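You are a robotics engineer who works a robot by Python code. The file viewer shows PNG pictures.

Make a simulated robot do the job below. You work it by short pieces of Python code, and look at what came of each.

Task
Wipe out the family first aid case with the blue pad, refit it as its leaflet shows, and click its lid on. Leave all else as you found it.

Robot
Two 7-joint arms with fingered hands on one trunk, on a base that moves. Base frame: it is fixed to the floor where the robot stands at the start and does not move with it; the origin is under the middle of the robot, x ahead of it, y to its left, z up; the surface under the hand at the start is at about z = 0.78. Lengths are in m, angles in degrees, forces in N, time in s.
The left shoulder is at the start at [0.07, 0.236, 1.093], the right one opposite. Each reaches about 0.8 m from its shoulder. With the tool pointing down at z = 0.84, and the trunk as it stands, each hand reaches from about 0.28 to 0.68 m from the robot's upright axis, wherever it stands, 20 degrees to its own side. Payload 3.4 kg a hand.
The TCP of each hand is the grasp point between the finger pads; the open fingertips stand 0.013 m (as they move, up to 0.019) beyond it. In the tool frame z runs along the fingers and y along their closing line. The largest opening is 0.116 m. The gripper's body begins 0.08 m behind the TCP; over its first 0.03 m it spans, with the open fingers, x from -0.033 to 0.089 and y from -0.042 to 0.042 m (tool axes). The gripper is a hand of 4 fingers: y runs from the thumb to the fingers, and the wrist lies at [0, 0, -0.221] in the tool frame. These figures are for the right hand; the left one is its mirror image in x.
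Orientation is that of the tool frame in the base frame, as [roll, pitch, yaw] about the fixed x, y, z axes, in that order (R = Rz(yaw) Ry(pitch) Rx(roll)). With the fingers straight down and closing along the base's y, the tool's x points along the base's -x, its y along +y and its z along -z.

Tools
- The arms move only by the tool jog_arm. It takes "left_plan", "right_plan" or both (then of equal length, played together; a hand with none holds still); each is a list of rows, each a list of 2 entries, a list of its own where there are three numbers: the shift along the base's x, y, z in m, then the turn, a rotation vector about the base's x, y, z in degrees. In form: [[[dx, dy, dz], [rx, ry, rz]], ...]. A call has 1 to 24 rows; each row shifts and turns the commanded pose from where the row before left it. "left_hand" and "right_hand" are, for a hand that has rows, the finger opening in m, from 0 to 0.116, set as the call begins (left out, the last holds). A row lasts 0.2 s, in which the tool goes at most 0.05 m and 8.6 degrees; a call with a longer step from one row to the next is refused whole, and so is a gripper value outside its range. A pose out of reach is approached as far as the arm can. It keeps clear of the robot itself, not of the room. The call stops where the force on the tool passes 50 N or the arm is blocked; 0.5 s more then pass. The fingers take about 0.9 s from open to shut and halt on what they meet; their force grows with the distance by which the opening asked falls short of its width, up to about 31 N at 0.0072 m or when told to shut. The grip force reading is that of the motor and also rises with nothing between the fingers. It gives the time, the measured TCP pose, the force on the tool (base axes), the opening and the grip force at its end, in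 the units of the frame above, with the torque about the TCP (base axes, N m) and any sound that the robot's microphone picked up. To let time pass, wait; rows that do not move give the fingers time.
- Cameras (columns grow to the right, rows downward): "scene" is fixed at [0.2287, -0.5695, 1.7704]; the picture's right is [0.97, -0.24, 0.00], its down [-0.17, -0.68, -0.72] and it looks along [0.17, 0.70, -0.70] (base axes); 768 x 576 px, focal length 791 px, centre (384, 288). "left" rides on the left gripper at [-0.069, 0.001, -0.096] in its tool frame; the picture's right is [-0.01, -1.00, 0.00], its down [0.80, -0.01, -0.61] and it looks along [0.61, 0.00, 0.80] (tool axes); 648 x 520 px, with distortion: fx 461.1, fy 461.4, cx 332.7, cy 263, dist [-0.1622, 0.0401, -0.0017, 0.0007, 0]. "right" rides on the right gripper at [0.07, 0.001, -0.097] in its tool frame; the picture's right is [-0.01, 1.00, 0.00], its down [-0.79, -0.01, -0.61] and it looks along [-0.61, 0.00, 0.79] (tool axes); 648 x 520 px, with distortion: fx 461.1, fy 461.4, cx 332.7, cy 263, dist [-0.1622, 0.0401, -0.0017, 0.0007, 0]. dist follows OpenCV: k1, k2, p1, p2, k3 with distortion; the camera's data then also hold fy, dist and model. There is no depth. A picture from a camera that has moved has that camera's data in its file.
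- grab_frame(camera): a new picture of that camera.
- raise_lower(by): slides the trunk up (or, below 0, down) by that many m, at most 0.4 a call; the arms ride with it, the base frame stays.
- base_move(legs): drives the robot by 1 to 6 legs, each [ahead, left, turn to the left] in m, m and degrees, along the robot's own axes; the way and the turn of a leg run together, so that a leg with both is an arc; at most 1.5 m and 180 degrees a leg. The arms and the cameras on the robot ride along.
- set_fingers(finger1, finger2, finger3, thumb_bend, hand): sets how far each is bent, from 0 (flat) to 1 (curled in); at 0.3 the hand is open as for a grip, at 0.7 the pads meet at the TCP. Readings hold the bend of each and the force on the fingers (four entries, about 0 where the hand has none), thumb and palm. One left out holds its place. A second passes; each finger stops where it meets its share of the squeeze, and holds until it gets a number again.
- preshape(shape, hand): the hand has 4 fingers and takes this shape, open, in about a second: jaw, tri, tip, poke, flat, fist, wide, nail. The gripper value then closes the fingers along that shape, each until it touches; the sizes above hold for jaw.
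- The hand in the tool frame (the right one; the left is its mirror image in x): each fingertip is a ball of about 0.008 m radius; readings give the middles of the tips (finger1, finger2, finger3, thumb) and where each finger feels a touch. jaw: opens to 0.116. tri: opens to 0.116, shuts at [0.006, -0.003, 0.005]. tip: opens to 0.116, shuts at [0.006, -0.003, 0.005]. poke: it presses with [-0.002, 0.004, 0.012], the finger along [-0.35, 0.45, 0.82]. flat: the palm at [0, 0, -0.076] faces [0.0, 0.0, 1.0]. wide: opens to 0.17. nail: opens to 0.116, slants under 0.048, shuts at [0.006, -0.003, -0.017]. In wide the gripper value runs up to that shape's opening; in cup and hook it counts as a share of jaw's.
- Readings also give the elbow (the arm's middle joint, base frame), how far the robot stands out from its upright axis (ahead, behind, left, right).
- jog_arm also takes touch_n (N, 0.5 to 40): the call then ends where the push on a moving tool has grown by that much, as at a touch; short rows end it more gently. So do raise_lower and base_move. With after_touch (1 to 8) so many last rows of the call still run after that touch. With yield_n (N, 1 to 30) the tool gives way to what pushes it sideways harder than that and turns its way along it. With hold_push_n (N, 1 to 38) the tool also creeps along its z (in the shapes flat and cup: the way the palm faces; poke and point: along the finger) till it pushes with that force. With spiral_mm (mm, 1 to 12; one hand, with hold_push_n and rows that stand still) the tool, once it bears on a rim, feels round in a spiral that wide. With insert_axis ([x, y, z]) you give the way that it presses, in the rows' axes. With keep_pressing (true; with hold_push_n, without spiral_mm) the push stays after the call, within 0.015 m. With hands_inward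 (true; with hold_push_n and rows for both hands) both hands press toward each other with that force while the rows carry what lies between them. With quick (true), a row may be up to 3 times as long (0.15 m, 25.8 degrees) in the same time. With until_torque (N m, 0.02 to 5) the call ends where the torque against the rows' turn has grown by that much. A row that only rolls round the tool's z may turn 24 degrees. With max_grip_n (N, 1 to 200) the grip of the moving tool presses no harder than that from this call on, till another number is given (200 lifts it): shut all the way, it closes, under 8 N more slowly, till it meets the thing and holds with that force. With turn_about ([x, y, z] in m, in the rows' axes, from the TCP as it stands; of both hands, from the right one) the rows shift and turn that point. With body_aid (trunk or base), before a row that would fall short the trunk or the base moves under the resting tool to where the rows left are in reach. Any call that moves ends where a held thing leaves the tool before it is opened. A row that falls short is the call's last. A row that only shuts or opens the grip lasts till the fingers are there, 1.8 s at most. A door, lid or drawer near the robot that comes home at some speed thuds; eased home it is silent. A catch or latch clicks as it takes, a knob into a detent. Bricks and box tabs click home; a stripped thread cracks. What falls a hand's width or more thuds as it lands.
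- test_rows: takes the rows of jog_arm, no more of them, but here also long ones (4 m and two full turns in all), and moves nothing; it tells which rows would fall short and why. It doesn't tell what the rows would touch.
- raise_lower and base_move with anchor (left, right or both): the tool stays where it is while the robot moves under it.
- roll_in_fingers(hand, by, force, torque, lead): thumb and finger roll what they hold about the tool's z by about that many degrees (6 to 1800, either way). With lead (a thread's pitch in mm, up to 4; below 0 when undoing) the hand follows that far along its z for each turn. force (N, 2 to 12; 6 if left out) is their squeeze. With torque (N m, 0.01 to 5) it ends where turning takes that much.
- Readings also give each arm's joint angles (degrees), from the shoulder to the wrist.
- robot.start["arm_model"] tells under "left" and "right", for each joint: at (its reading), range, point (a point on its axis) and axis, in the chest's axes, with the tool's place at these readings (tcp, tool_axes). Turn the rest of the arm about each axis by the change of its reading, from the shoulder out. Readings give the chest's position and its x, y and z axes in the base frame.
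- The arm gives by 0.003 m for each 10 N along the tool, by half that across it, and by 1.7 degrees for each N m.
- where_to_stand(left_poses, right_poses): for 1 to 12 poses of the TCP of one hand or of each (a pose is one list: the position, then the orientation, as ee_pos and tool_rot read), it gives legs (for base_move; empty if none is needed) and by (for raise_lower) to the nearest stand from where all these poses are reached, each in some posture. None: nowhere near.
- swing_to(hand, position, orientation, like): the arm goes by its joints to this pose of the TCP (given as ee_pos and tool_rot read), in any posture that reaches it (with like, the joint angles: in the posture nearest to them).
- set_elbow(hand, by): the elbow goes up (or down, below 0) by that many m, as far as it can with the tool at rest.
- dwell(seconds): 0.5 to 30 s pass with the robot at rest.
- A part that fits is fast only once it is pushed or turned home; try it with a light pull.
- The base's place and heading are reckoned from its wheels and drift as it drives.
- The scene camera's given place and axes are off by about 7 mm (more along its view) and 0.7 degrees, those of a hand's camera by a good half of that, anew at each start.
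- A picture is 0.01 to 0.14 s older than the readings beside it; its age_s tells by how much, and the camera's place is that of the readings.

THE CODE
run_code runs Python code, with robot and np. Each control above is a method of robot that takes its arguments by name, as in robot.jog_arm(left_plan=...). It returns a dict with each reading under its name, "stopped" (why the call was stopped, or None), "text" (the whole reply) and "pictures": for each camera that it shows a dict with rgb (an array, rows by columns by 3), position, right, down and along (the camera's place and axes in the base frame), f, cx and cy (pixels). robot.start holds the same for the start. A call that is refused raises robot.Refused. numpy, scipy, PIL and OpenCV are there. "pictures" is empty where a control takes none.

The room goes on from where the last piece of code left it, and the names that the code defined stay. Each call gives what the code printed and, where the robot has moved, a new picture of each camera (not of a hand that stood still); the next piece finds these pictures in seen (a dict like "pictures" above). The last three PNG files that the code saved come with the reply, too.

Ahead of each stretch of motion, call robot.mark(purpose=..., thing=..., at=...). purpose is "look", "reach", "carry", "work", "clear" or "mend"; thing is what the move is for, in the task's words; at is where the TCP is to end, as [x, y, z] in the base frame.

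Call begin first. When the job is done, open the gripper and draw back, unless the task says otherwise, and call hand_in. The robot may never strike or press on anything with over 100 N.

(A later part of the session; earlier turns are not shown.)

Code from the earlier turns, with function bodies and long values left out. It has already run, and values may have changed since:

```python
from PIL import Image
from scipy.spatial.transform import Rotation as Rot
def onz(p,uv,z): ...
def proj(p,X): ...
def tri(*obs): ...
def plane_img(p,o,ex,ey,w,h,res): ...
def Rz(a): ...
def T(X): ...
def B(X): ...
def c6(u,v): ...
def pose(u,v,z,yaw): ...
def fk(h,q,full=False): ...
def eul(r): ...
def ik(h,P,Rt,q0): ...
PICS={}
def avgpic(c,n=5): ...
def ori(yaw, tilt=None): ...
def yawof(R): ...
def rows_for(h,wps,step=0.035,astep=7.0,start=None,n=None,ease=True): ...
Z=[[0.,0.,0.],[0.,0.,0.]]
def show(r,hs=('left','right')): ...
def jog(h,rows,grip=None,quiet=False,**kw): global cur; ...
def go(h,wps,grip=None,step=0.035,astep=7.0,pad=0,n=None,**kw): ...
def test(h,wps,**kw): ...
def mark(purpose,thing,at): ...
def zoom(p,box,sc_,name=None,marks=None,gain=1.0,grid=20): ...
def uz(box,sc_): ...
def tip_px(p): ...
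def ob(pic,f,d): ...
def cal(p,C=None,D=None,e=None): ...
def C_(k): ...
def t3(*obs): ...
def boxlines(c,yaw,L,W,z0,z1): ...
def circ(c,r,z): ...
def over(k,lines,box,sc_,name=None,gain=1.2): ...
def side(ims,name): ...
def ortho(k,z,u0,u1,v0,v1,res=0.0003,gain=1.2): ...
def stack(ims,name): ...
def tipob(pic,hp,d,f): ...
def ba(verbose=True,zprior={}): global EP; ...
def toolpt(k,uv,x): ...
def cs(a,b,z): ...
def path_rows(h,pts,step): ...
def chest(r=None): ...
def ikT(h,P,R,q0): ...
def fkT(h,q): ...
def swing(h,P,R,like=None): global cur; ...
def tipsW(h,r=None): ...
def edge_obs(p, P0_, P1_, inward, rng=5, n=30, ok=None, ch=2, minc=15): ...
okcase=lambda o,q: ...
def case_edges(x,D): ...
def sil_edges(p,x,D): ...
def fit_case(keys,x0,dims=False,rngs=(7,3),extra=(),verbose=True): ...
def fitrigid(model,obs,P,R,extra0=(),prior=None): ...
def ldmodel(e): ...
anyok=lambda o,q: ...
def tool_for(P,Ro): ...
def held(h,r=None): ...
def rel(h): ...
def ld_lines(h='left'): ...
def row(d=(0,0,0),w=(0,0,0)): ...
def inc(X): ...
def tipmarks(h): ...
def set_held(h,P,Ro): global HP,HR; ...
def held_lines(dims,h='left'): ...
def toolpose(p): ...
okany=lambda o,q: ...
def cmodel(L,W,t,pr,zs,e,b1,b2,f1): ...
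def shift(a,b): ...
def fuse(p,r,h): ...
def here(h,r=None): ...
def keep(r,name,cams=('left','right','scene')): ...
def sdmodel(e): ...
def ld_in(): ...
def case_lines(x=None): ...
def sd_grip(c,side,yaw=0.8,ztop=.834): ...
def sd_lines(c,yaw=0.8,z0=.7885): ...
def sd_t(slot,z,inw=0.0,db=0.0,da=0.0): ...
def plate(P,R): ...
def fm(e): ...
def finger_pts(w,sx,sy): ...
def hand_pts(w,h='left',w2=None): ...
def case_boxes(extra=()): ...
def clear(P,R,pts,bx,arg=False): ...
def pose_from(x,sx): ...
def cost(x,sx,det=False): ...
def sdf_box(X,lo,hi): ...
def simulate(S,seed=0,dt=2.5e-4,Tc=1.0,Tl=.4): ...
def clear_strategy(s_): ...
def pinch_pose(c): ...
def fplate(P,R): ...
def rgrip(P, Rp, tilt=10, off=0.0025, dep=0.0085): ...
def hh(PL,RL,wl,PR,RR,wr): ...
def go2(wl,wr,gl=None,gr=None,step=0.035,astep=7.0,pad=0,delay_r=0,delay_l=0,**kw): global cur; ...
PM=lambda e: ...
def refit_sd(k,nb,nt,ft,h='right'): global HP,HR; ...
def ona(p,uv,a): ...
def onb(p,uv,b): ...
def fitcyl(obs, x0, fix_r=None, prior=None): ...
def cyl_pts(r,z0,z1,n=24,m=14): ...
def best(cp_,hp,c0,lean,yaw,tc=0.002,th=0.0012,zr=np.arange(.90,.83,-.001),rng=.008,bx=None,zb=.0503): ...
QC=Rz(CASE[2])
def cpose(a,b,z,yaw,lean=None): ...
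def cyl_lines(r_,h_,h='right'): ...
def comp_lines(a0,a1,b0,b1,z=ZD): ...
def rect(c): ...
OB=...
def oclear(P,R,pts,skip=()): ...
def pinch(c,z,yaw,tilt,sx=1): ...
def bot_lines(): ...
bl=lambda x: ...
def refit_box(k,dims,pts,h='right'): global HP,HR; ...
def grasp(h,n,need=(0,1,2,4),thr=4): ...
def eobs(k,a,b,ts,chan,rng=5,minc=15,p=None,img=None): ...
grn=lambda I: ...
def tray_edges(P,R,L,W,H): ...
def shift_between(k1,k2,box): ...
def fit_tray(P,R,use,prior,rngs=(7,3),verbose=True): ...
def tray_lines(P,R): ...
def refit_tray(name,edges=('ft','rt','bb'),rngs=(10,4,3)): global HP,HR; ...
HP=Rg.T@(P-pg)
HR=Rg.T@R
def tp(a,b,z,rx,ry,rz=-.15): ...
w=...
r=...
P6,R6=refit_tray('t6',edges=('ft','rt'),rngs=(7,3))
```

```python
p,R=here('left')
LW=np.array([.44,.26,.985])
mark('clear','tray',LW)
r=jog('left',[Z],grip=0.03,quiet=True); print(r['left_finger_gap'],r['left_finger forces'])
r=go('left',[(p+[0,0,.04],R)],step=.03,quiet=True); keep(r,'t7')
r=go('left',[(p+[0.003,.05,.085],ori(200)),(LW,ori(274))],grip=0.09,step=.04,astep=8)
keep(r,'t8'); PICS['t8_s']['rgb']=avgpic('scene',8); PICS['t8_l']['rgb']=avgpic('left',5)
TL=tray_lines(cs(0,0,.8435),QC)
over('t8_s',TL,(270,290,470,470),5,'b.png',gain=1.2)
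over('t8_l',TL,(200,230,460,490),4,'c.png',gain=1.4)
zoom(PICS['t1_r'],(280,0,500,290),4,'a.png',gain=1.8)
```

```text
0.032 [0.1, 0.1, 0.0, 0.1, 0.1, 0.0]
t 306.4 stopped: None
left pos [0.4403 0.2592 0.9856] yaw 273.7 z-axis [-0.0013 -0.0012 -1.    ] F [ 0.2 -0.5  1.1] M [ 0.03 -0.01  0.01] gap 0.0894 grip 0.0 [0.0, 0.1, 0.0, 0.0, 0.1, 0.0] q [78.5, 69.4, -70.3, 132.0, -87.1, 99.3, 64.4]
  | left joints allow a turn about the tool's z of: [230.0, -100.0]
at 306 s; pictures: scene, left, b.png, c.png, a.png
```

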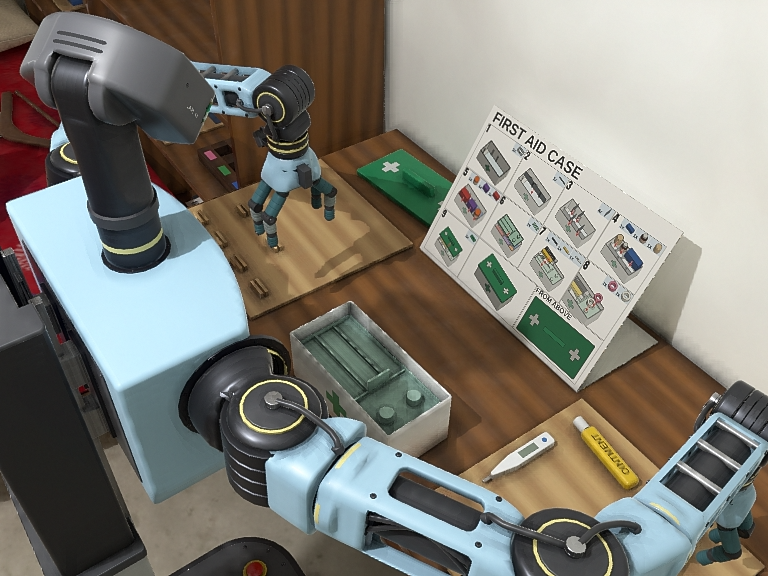

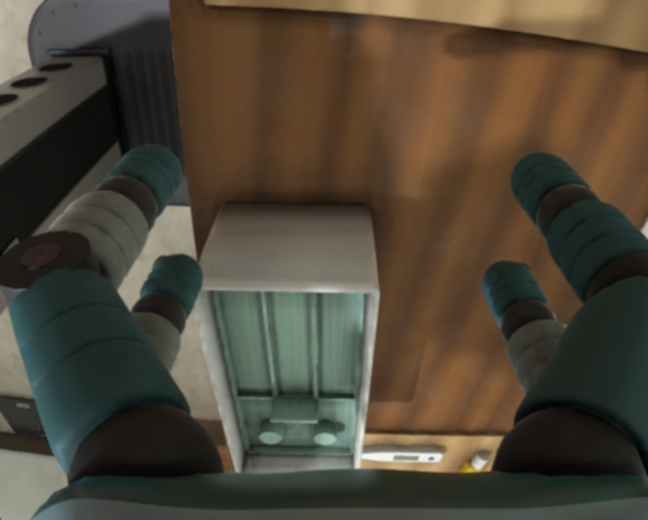

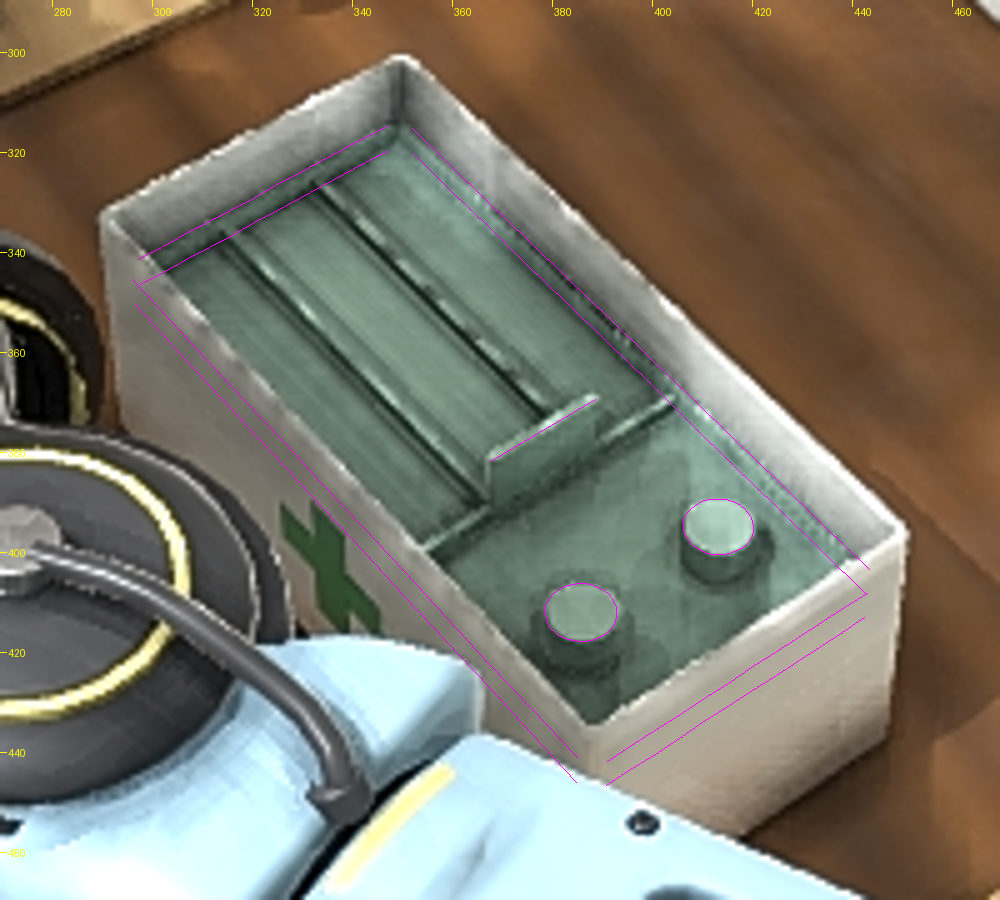

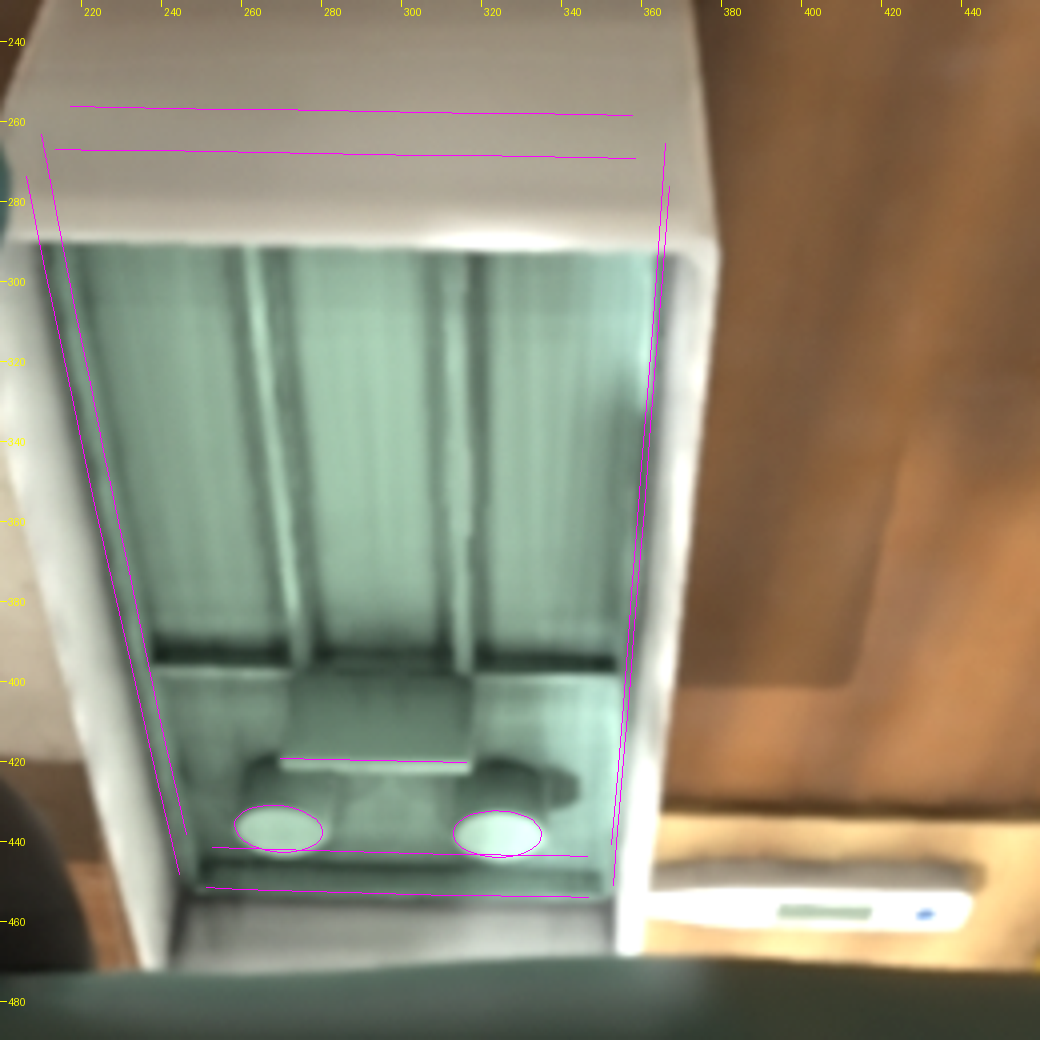

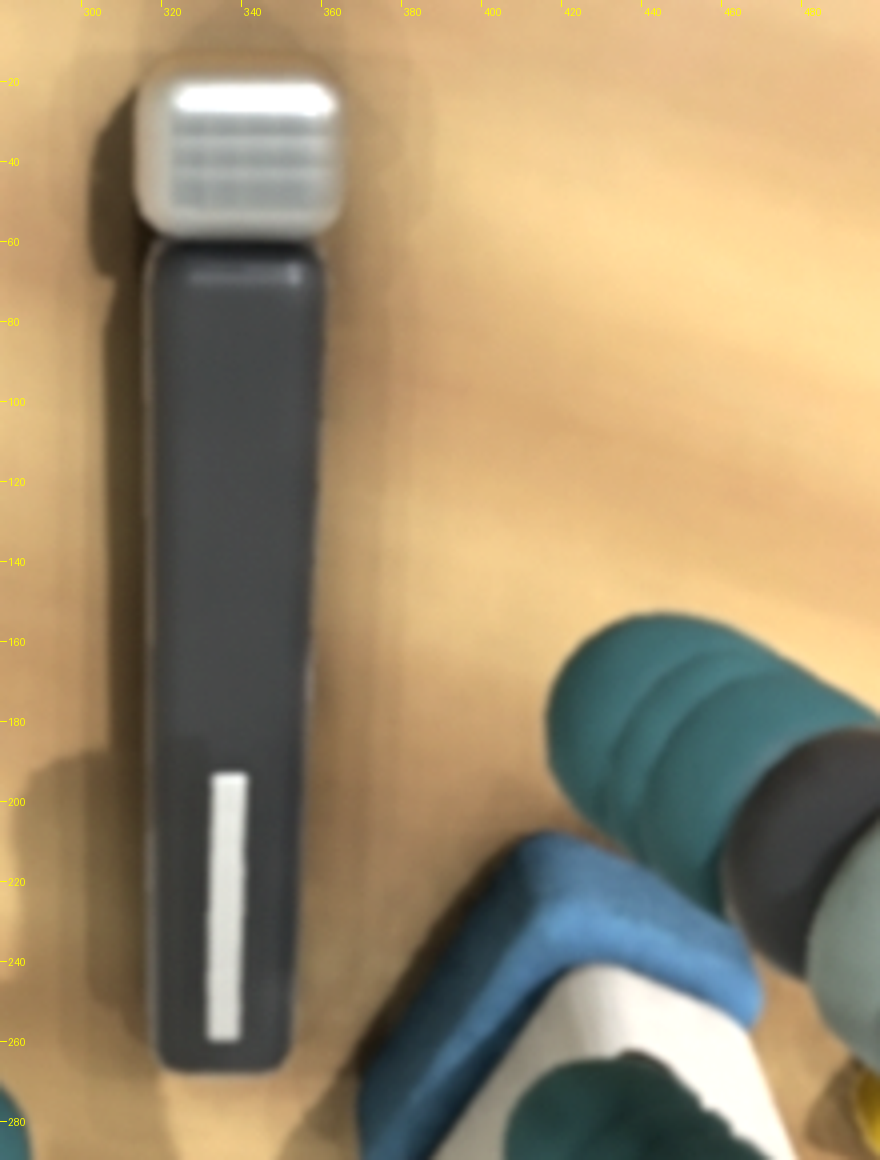

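```python
f5=uz((280,0,500,290),4); pr=C_('t1_r'); g=uz((390,390,768,576),4.5)
print(t3(('t1_r',f5(230,773)),('h7_s',g(1316,724))),t3(('t1_r',f5(223,1040)),('h7_s',g(1375,627))))
for n,q,z in [('headL',(135,150),.803),('headR',(347,150),.803),('head end',(245,72),.798),('neck',(240,240),.806),('bodyL1',(147,300),.801),('bodyR1',(326,300),.801),('bodyL2',(148,1030),.801),('bodyR2',(296,1030),.801),('tail',(222,1076),.803)]:
    print(n,onz(pr,f5(*q),z).round(4))
side([zoom(PICS['j1_r'],(480,0,620,100),5,gain=1.6),zoom(PICS['r2_r'],(190,0,330,100),5,gain=1.6)],'a.png')
side([ortho('p1_r',.803,.62,.69,-.34,-.17,res=.0002),ortho('p12_r',.803,.62,.69,-.34,-.17,res=.0002)],'b.png')
side([ortho('p10_r',.801,.46,.62,-.22,-.16,res=.0002),ortho('g1_r',.801,.46,.62,-.22,-.16,res=.0002),ortho('t8_s',.801,.46,.62,-.22,-.16,res=.0002),ortho('p4_r',.801,.46,.62,-.22,-.16,res=.0002)],'c.png')
```

```text
(array([ 0.6283, -0.4216,  0.8021]), [array([-0.7,  0.1]), array([-0.3, -0.2])]) (array([ 0.6603, -0.4131,  0.8132]), [array([0.3, 0.1]), array([0.1, 0.1])])
headL [ 0.5599 -0.4507  0.803 ]
headR [ 0.5541 -0.4296  0.803 ]
head end [ 0.5502 -0.4415  0.798 ]
neck [ 0.5653 -0.438   0.806 ]
bodyL1 [ 0.5752 -0.4455  0.801 ]
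bodyR1 [ 0.57   -0.4268  0.801 ]
bodyL2 [ 0.6701 -0.4211  0.801 ]
bodyR2 [ 0.6647 -0.4015  0.801 ]
tail [ 0.6736 -0.4096  0.803 ]
at 306 s; pictures: a.png, b.png, c.png
```

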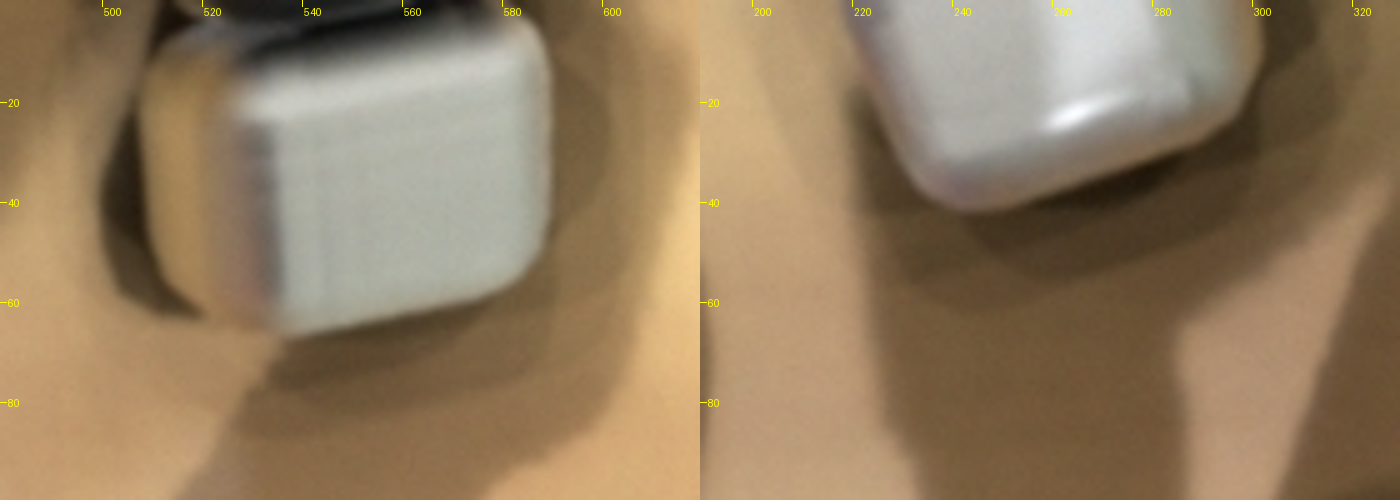

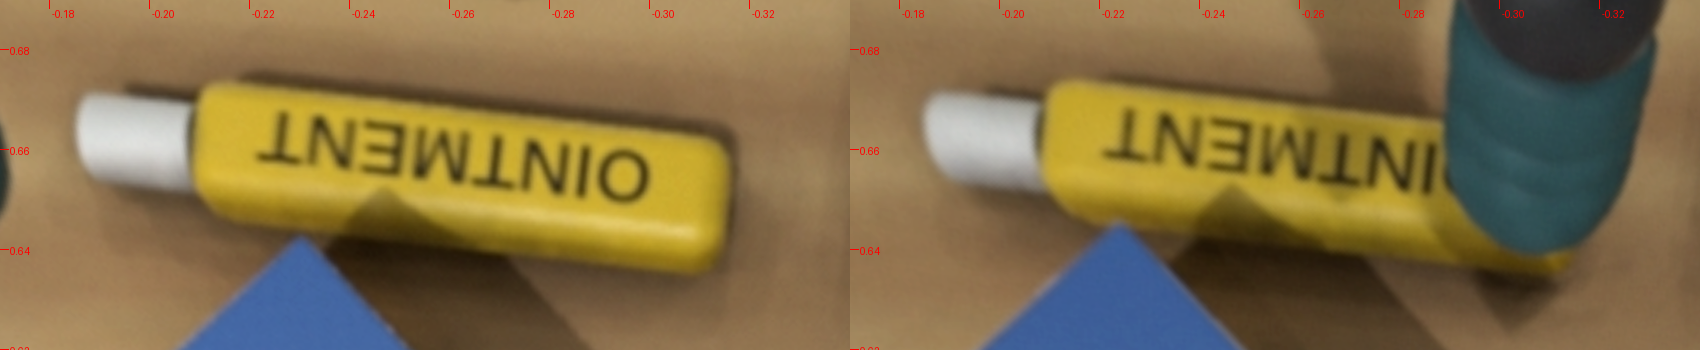

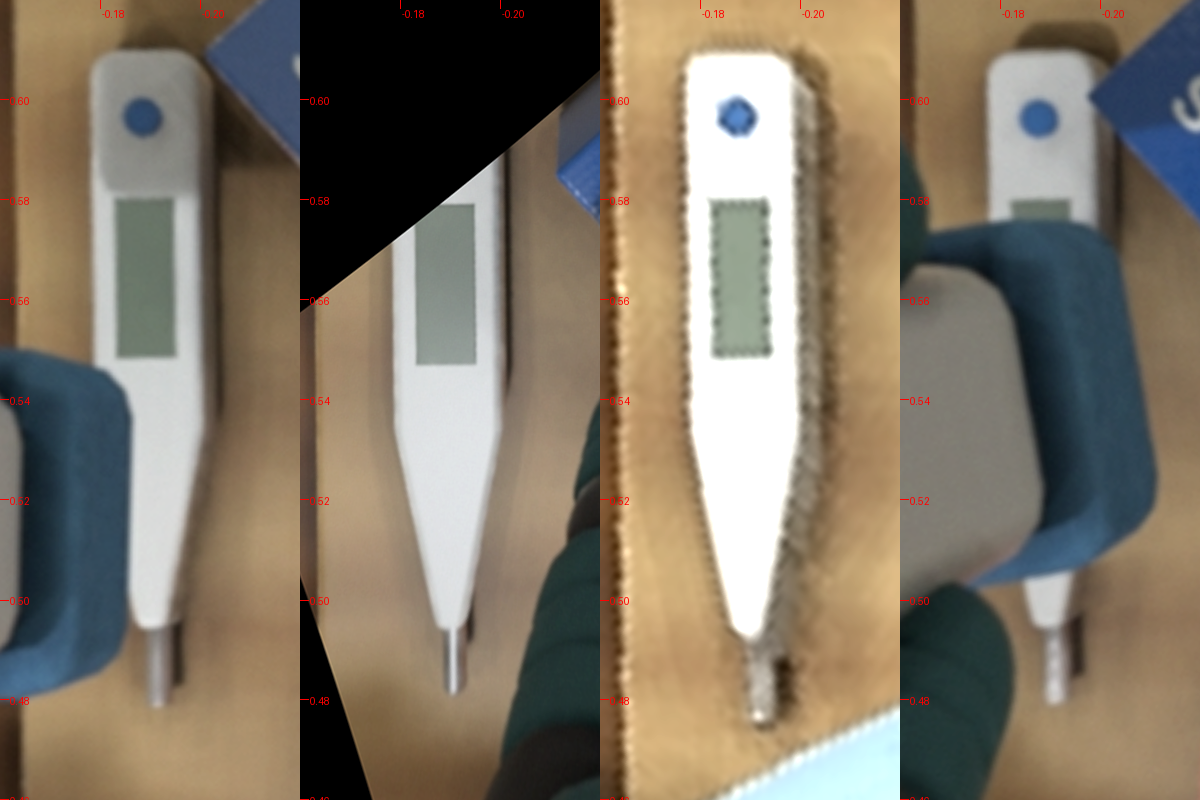

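```python
ZT=.8435
TB=[((-.054,-.1185,.84),(.054,.1185,ZT+.0025)),((.0515,-.1185,.84),(.054,.1185,ZT+.0117)),((-.054,-.1185,.84),(-.0515,.1185,ZT+.0117)),((-.054,.116,.84),(.054,.1185,ZT+.0117)),((-.054,-.1185,.84),(.054,-.116,ZT+.0117)),
    ((.0163,-.025,.84),(.0193,.1185,ZT+.008)),((-.0193,-.025,.84),(-.0163,.1185,ZT+.008)),((-.054,-.0268,.84),(.054,-.0238,ZT+.008)),((-.0195,-.0268,.84),(.0195,-.0238,ZT+.0323))]
BXT=np.array(list(case_boxes()[:4])+TB)
def rb_pts(W,H,r,zc,xs=(-.06,0,.06)):
    # rounded section as four balls; zc = tool z of the item's bottom
    return np.array([(x,sy*(W/2-r),zc-(r if lo else H-r),r) for x in xs for sy in (1,-1) for lo in (1,0)])
def lane_opt(W,H,hb,side,phi,wo,extra=(),tc=.002,th=.001):
    bx=np.array(list(BXT)+list(extra)); hp=hand_pts(wo,'right'); hp=hp[hp[:,2]>-.05]; ip=rb_pts(W,H,.003,.0045+hb); R=ori(270,(0,-side*phi,0)); out=None
    for z in np.arange(.896,.85,-.001):
        bb=(-1,)
        for a in np.arange(.015,.04,.0005):
            P=np.array([side*a,.046,z]); X=P+ip[:,:3]@R.T; low=X[X[:,2].argmin()]
            if side*low[0]<.0193+.003+.003: continue
            m=min(clear(P,R,hp,bx)-th,clear(P,R,ip,bx)-tc)
            if m>bb[0]: bb=(round(m,4),P.round(4),'low edge a',low[0].round(4),'drop',(low[2]-.003-ZT-.0025).round(4))
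        if bb[0]<0: break
        out=bb
    return out
for phi in (0,10,15,20,25,30,35): print(phi,lane_opt(.021,.0185,.0115,1,phi,.0205))
for phi in (0,10,15,20,25,30,35): print('th',phi,lane_opt(.0215,.013,.009,-1,phi,.0212,extra=[((-.012,-.02,.84),(.012,.11,.8645))]))
```

```text
0 (np.float64(0.0007), array([0.033, 0.046, 0.894]), 'low edge a', np.float64(0.0255), 'drop', np.float64(0.032))
10 (np.float64(-0.0), array([0.0305, 0.046 , 0.889 ]), 'low edge a', np.float64(0.0254), 'drop', np.float64(0.0259))
15 (np.float64(0.0003), array([0.0295, 0.046 , 0.887 ]), 'low edge a', np.float64(0.0256), 'drop', np.float64(0.0235))
20 (np.float64(0.0004), array([0.028, 0.046, 0.884]), 'low edge a', np.float64(0.0254), 'drop', np.float64(0.0202))
25 (np.float64(0.0001), array([0.027, 0.046, 0.88 ]), 'low edge a', np.float64(0.0257), 'drop', np.float64(0.016))
30 (np.float64(0.0007), array([0.0255, 0.046 , 0.873 ]), 'low edge a', np.float64(0.0255), 'drop', np.float64(0.009))
35 (np.float64(0.0006), array([0.024, 0.046, 0.874]), 'low edge a', np.float64(0.0253), 'drop', np.float64(0.01))
th 0 (np.float64(0.0), array([-0.02 ,  0.046,  0.88 ]), 'low edge a', np.float64(-0.0277), 'drop', np.float64(0.0205))
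th 10 (np.float64(0.0005), array([-0.0315,  0.046 ,  0.89  ]), 'low edge a', np.float64(-0.0257), 'drop', np.float64(0.0293))
th 15 (np.float64(0.0007), array([-0.0305,  0.046 ,  0.888 ]), 'low edge a', np.float64(-0.0257), 'drop', np.float64(0.0269))
th 20 (np.float64(0.0), array([-0.0295,  0.046 ,  0.885 ]), 'low edge a', np.float64(-0.0258), 'drop', np.float64(0.0235))
th 25 (np.float64(0.0009), array([-0.036,  0.046,  0.885]), 'low edge a', np.float64(-0.0334), 'drop', np.float64(0.0232))
th 30 (np.float64(-0.0), array([-0.038,  0.046,  0.884]), 'low edge a', np.float64(-0.0365), 'drop', np.float64(0.022))
th 35 (np.float64(0.0005), array([-0.0375,  0.046 ,  0.886 ]), 'low edge a', np.float64(-0.0372), 'drop', np.float64(0.024))
at 306 s; pictures: none, as the robot has not moved
```

```python
ps=C_('h7_s')
PH=rect([onz(ps,g(*q),.866) for q in [(1195,415),(1325,365),(1385,435),(1250,490)]]); print(PH)
print([onz(ps,g(*q),.80).round(4) for q in [(1135,530),(1205,605),(1345,535)]])
OB['pad']=('b',np.r_[PH[:3],PH[3]+.002,PH[4]+.004],.868); OB['padb']=('b',np.r_[PH[:3],.068,.042],.806)
PEN=np.array([.6119,-.4255,194.8])
G=np.r_[PEN[:2],.804]
for w_ in (.027,.023,.0165): print(oclear(G,ori(PEN[2]),hand_pts(w_,'right')),oclear(G+[0,0,.03],ori(PEN[2]),hand_pts(w_,'right')))
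Pe,Re=cpose(.0255,.046,.874,270,(0,-30,0))
print(ikT('right',Pe,Re,[82.7, 6.9, -94.8, 110.0, -99.1, 86.3, 101.1]))
Pe2,Re2=cpose(-.0255,.046,.874,270,(0,30,0))
print(ikT('right',Pe2,Re2,[82.7, 6.9, -94.8, 110.0, -99.1, 86.3, 101.1]))
test('right',[(np.array([.5,-.15,.95]),ori(250)),(Pe+[0,0,.04],Re),(Pe,Re)],step=.05,astep=8.5)
test('right',[(np.array([.5,-.15,.95]),ori(250)),(Pe2+[0,0,.04],Re2),(Pe2,Re2)],step=.05,astep=8.5)
```

```text
[  0.6548  -0.3667 168.3368   0.0475   0.0265]
[array([ 0.6335, -0.347 ,  0.8   ]), array([ 0.632 , -0.3766,  0.8   ]), array([ 0.6863, -0.3841,  0.8   ])]
(np.float64(-0.0022), 'pad') (np.float64(-0.0006), 'pad')
(np.float64(-0.0023), 'pad') (np.float64(-0.0009), 'pad')
(np.float64(-0.0024), 'pad') (np.float64(-0.0022), 'pad')
(array([  92.964 ,    3.276 , -112.0569,  118.2556, -125.4728,   83.3002,  120.1098]), np.float64(0.0012944582895116927))
(array([  84.4646,    6.1503, -102.8517,   85.961 ,  -65.1741,   83.8075,   73.4284]), np.float64(0.0007179084557791047))
18 every row is in reach
right fingertips at the last pose, as now bent (base frame): [[0.378, 0.201, 0.858], [0.362, 0.235, 0.858], [0.403, 0.254, 0.884], [0.419, 0.22, 0.885]]
18 every row is in reach
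right fingertips at the last pose, as now bent (base frame): [[0.327, 0.177, 0.883], [0.312, 0.212, 0.884], [0.352, 0.231, 0.857], [0.369, 0.197, 0.858]]
at 306 s; pictures: scene
```

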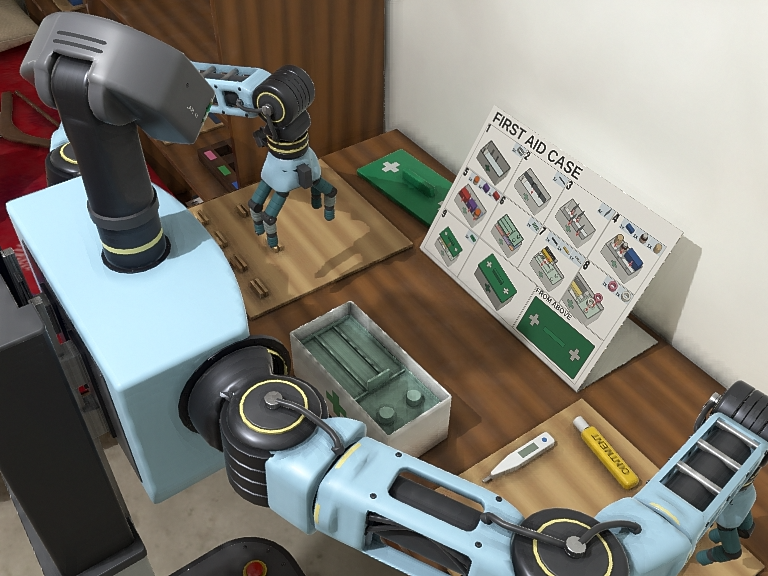

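```python
G=np.r_[PEN[:2],.804]+Rz(PEN[2])@np.array([.013,0,0])
print([oclear(G+[0,0,dz],ori(PEN[2]),hand_pts(.027,'right')) for dz in (0,.02,.04,.06)])
mark('reach','penlight',G)
r=go('right',[(G+[0,0,.04],ori(PEN[2])),(G,ori(PEN[2]))],step=0.02)
keep(r,'n1')
PNL=lambda P,R:[P+l@R.T for l in boxlines(np.zeros(3),0,.128,.0195,-.0185,0)]
over('n1_r',PNL(np.r_[PEN[:2],.8065],Rz(PEN[2]))+tipmarks('right'),(200,0,500,440),2.5,'a.png',gain=1.6)
```

```text
[(np.float64(0.006), 'padb'), (np.float64(0.0109), 'pad'), (np.float64(0.0124), 'pad'), (np.float64(0.0148), 'pad')]
t 307.9 stopped: None
right pos [ 0.5995 -0.4293  0.8059] yaw 194.9 z-axis [-0.0011  0.0007 -1.    ] F [ 0.1 -0.1 -0.9] M [0.   0.04 0.01] gap 0.0378 grip 0.0 [0.0, 0.0, 0.1, 0.1, 0.0, 0.0] q [76.4, 64.0, -97.3, 71.0, -89.4, 69.4, 84.0]
  | right joints allow a turn about the tool's z of: [80.0, -250.0]
at 308 s; pictures: scene, right, a.png
```

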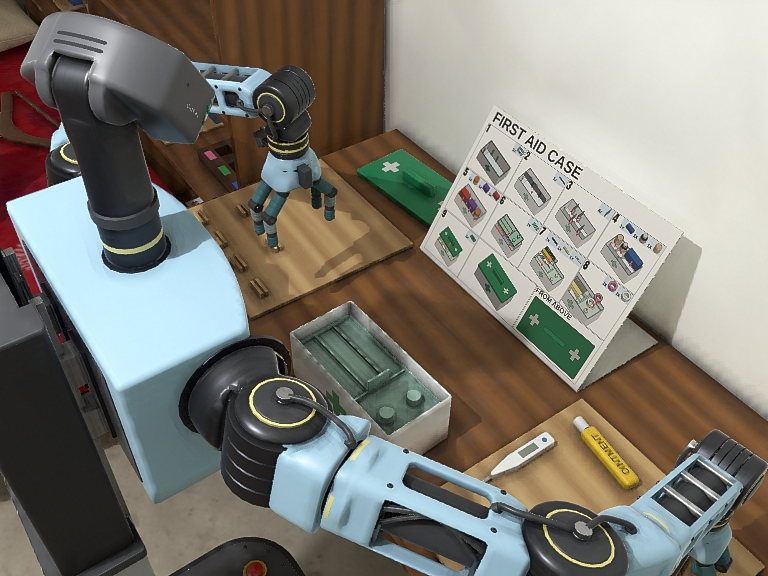

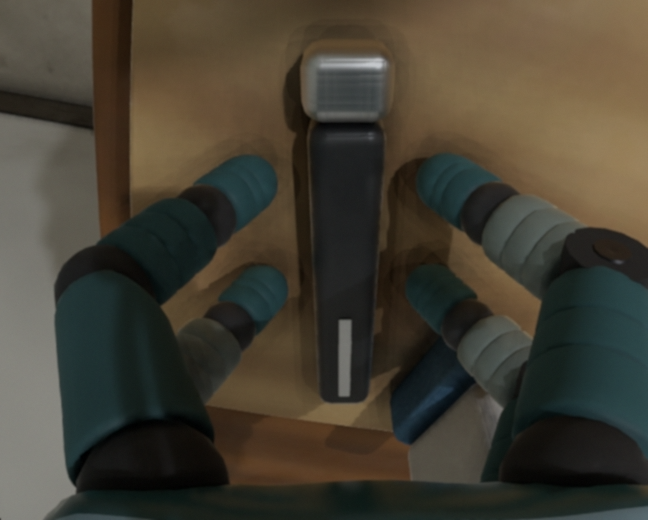

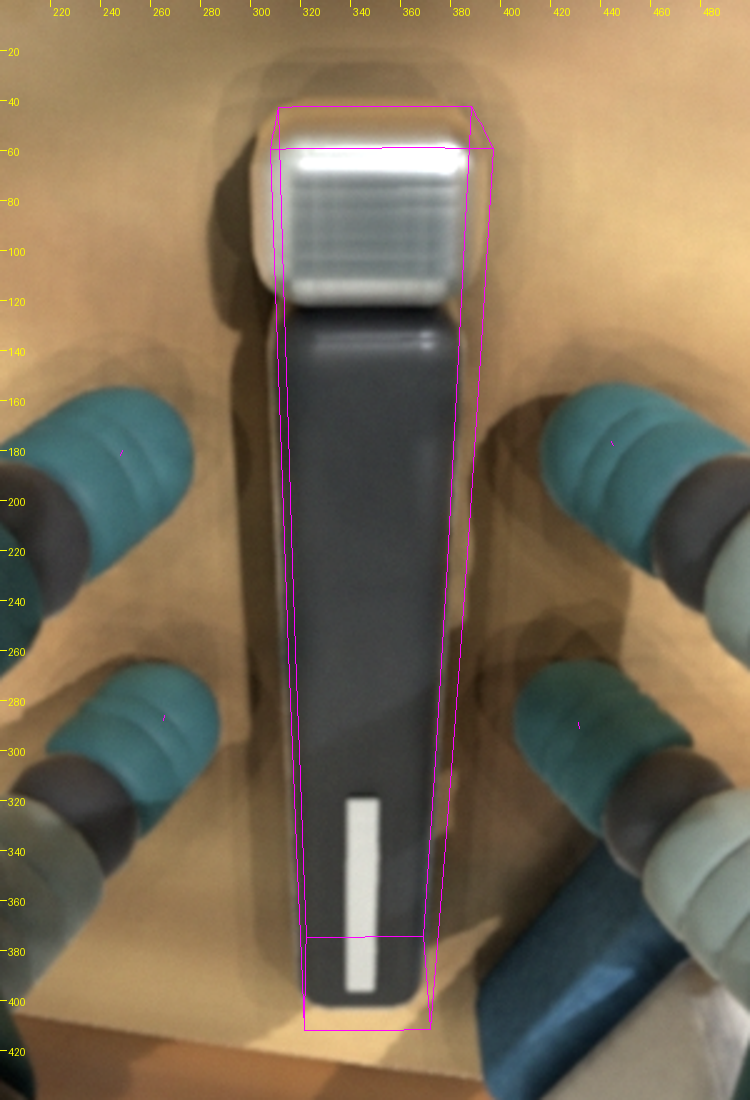

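```python
f6=uz((200,0,500,440),2.5)
print(t3(('t1_r',f5(230,773)),('n1_r',f6(363,798)),('h7_s',g(1316,724))),t3(('t1_r',f5(223,1040)),('n1_r',f6(360,992)),('h7_s',g(1375,627))))
print(t3(('t1_r',f5(230,773)),('n1_r',f6(363,798))),t3(('t1_r',f5(223,1040)),('n1_r',f6(360,992))))
print('tail',t3(('t1_r',f5(222,1076)),('n1_r',f6(361,1008))),'neck',t3(('t1_r',f5(240,240)),('n1_r',f6(368,306))),'end',t3(('t1_r',f5(245,57)),('n1_r',f6(368,98))))
print(tipsW('right').round(4))
```

```text
(array([ 0.6267, -0.4223,  0.8051]), [array([-1.2, -0.2]), array([ 1.3, -0.2]), array([-0.1, -0.2])]) (array([ 0.6659, -0.4118,  0.8053]), [array([-0.3, -0.1]), array([1.8, 0. ]), array([0.4, 0.2])])
(array([ 0.6268, -0.4222,  0.805 ]), [array([-1.,  0.]), array([ 1.5, -0. ])]) (array([ 0.6661, -0.412 ,  0.8051]), [array([-0.8, -0. ]), array([ 1.1, -0. ])])
tail (array([ 0.6746, -0.4096,  0.8018]), [array([-0.5,  0. ]), array([ 0.7, -0. ])]) neck (array([ 0.5672, -0.4377,  0.7977]), [array([-1.1,  0. ]), array([ 1.8, -0.1])]) end (array([ 0.5529, -0.4406,  0.7666]), [array([-1.1,  0.1]), array([ 1.8, -0.2])])
[[ 0.5744 -0.4091  0.8007]
 [ 0.6114 -0.3987  0.8021]
 [ 0.624  -0.4493  0.8009]
 [ 0.5876 -0.4597  0.8025]]
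at 308 s; pictures: none, as the robot has not moved
```

```python
r=jog('right',[row((0,0,-.0035)),Z],grip=0.0,max_grip_n=16,quiet=True)
for i in range(3):
    if min(np.array(r['right_finger forces'])[[0,1,2,4]])>=6: break
    r=jog('right',[Z]*2,quiet=True)
show(r,('right',)); print(r['right_touch'],r['right_fingertips'],tipsW('right').round(4))
keep(r,'n2')
PNL=lambda P,R:[P+l@R.T for l in boxlines(np.zeros(3),0,.128,.0195,-.0155,0)]
PEN=np.array([.6122,-.4263,194.7])
over('n2_r',PNL(np.r_[PEN[:2],.8035],Rz(PEN[2]))+tipmarks('right'),(200,0,500,440),2.5,'a.png',gain=1.6)
```

```text
t 309.6 stopped: None
right pos [ 0.5999 -0.4294  0.8013] yaw 194.8 z-axis [ 0.001  -0.0004 -1.    ] F [0.3 0.1 0.2] M [ 0.02 -0.02  0.02] gap 0.0181 grip 16.0 [14.0, 14.2, 14.2, 0.1, 13.9, 0.0] q [75.9, 63.7, -97.4, 70.7, -89.4, 68.8, 84.0]
  | right joints allow a turn about the tool's z of: [80.0, -250.0]
[[0.0184, 0.0092, 0.0038], [-0.0184, 0.0099, 0.004], [-0.0181, -0.0105, 0.004], [0.0178, -0.0098, 0.0036]] [[0.0183, 0.0147, 0.004], [-0.019, 0.0152, 0.004], [-0.0185, -0.015, 0.0043], [0.0178, -0.016, 0.0041]] [[ 0.5784 -0.4198  0.7974]
 [ 0.6144 -0.4099  0.7974]
 [ 0.6216 -0.4392  0.7972]
 [ 0.5867 -0.4494  0.7973]]
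at 310 s; pictures: scene, right, a.png
```

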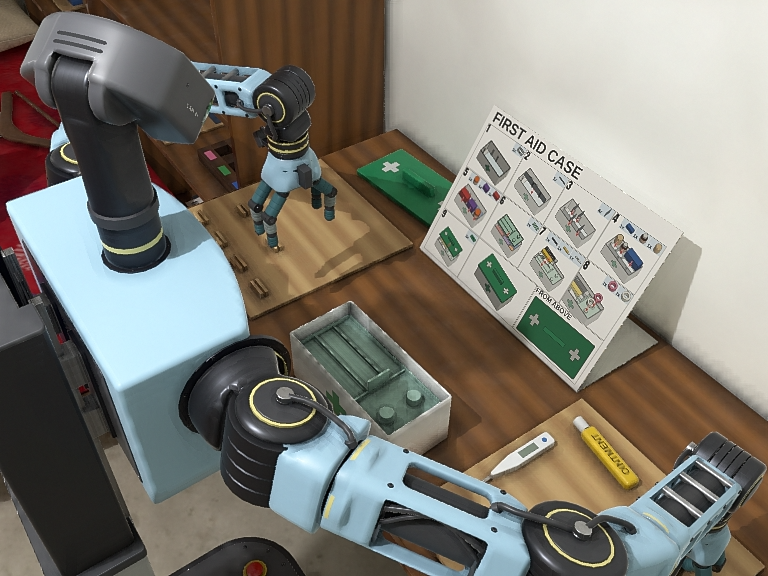

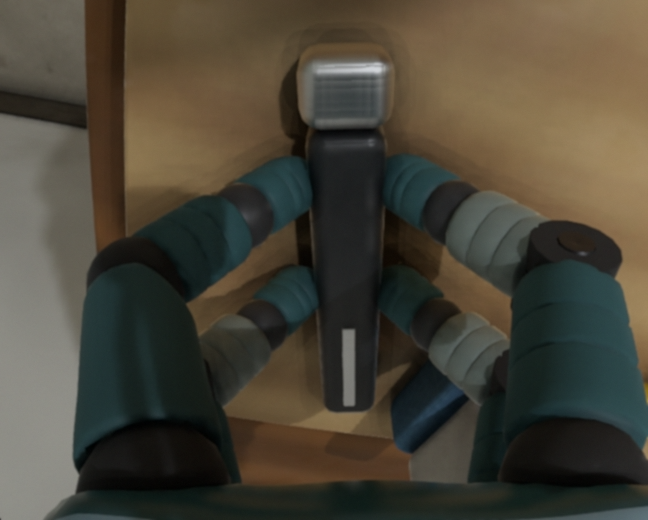

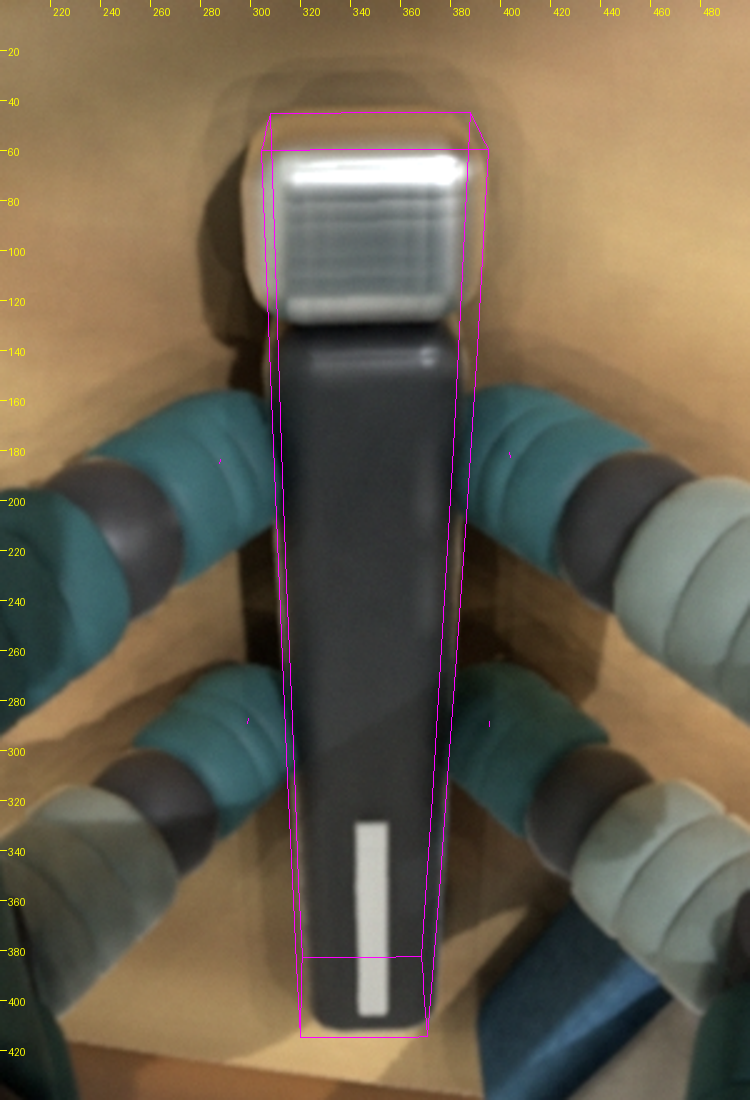

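```python
p,R=here('right')
Pn=np.r_[PEN[:2],.8035]+R[:,1]*.0007; set_held('right',Pn,Rz(195.7)); print(HP)
print(lane_opt(.021,.0155,.0093,1,30,.0205),lane_opt(.021,.0155,.0093,1,28,.0205))
def lane_pose(side,phi,a,z,bc=.046):
    # pose whose TCP lies at (a, z), the held item rolled by phi with its middle at b=bc and its +x end to the right
    Ro=QC@Rot.from_euler('y',-side*phi,degrees=True).as_matrix()@Rz(-90)
    Rt=Ro@HR.T; off=QC.T@(Rt@HP); y=QC.T@Rt[:,1]*HP[1]
    return cs(side*a-y[0],bc-off[1],z-y[2]),Rt
Pe,Re=lane_pose(1,30,.0255,.873)
print(inc(Pe),yawof(Re))
mark('carry','penlight',Pe)
wr=[(p+[0,0,.06],R),(p+[-.03,.04,.115],Rz(10)@R),(np.array([.50,-.16,.945]),ori(250,(0,-15,0))),(Pe+[0.003,-.025,.058],Re),(Pe+[0,0,.04],Re)]
r=go('right',wr,step=0.04,astep=8)
keep(r,'n3'); rel('right'); print(r['right_touch'])
def lane_lines(): return [np.linspace(cs(a,-.0238,z),cs(a,.116,z),10) for a,z in ((.0193,ZT+.008),(.0163,ZT+.008),(-.0193,ZT+.008),(-.0163,ZT+.008),(.0515,ZT+.0117),(-.0515,ZT+.0117))]+[np.linspace(cs(-.0515,b,z),cs(.0515,b,z),10) for b,z in ((-.0238,ZT+.008),(.116,ZT+.0117))]
over('n3_r',PNL(*held('right'))+lane_lines()+case_lines()[:8],(100,0,600,460),2,'a.png',gain=1.6)
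over('n3_l',PNL(*held('right'))+lane_lines()+case_lines()[:8],(180,250,420,490),4,'c.png',gain=1.4)
```

```text
[-0.0127  0.0005 -0.0022]
(np.float64(0.0001), array([0.0265, 0.046 , 0.876 ]), 'low edge a', np.float64(0.0254), 'drop', np.float64(0.0139)) (np.float64(0.0003), array([0.027, 0.046, 0.879]), 'low edge a', np.float64(0.0254), 'drop', np.float64(0.0169))
[0.026  0.0333 0.8733] 273.1794719299303
t 314.5 stopped: None
right pos [0.4457 0.0604 0.9128] yaw 273.2 z-axis [ 0.4985  0.031  -0.8663] F [ 0.1  0.6 -0.1] M [ 0.03  0.01 -0.04] gap 0.018 grip 16.1 [14.1, 13.6, 13.8, 0.0, 13.7, 0.1] q [87.8, 10.5, -101.4, 124.1, -126.2, 93.5, 114.2]
  | right joints allow a turn about the tool's z of: [80.0, -300.0]
held in case axes [0.0245 0.0465 0.9145] [ 29.93  -0.3  -89.98]
[[0.0188, 0.01, 0.0035], [-0.0188, 0.01, 0.0035], [-0.0189, -0.0095, 0.004], [0.019, -0.0094, 0.0038]]
at 315 s; pictures: scene, right, a.png, c.png
```

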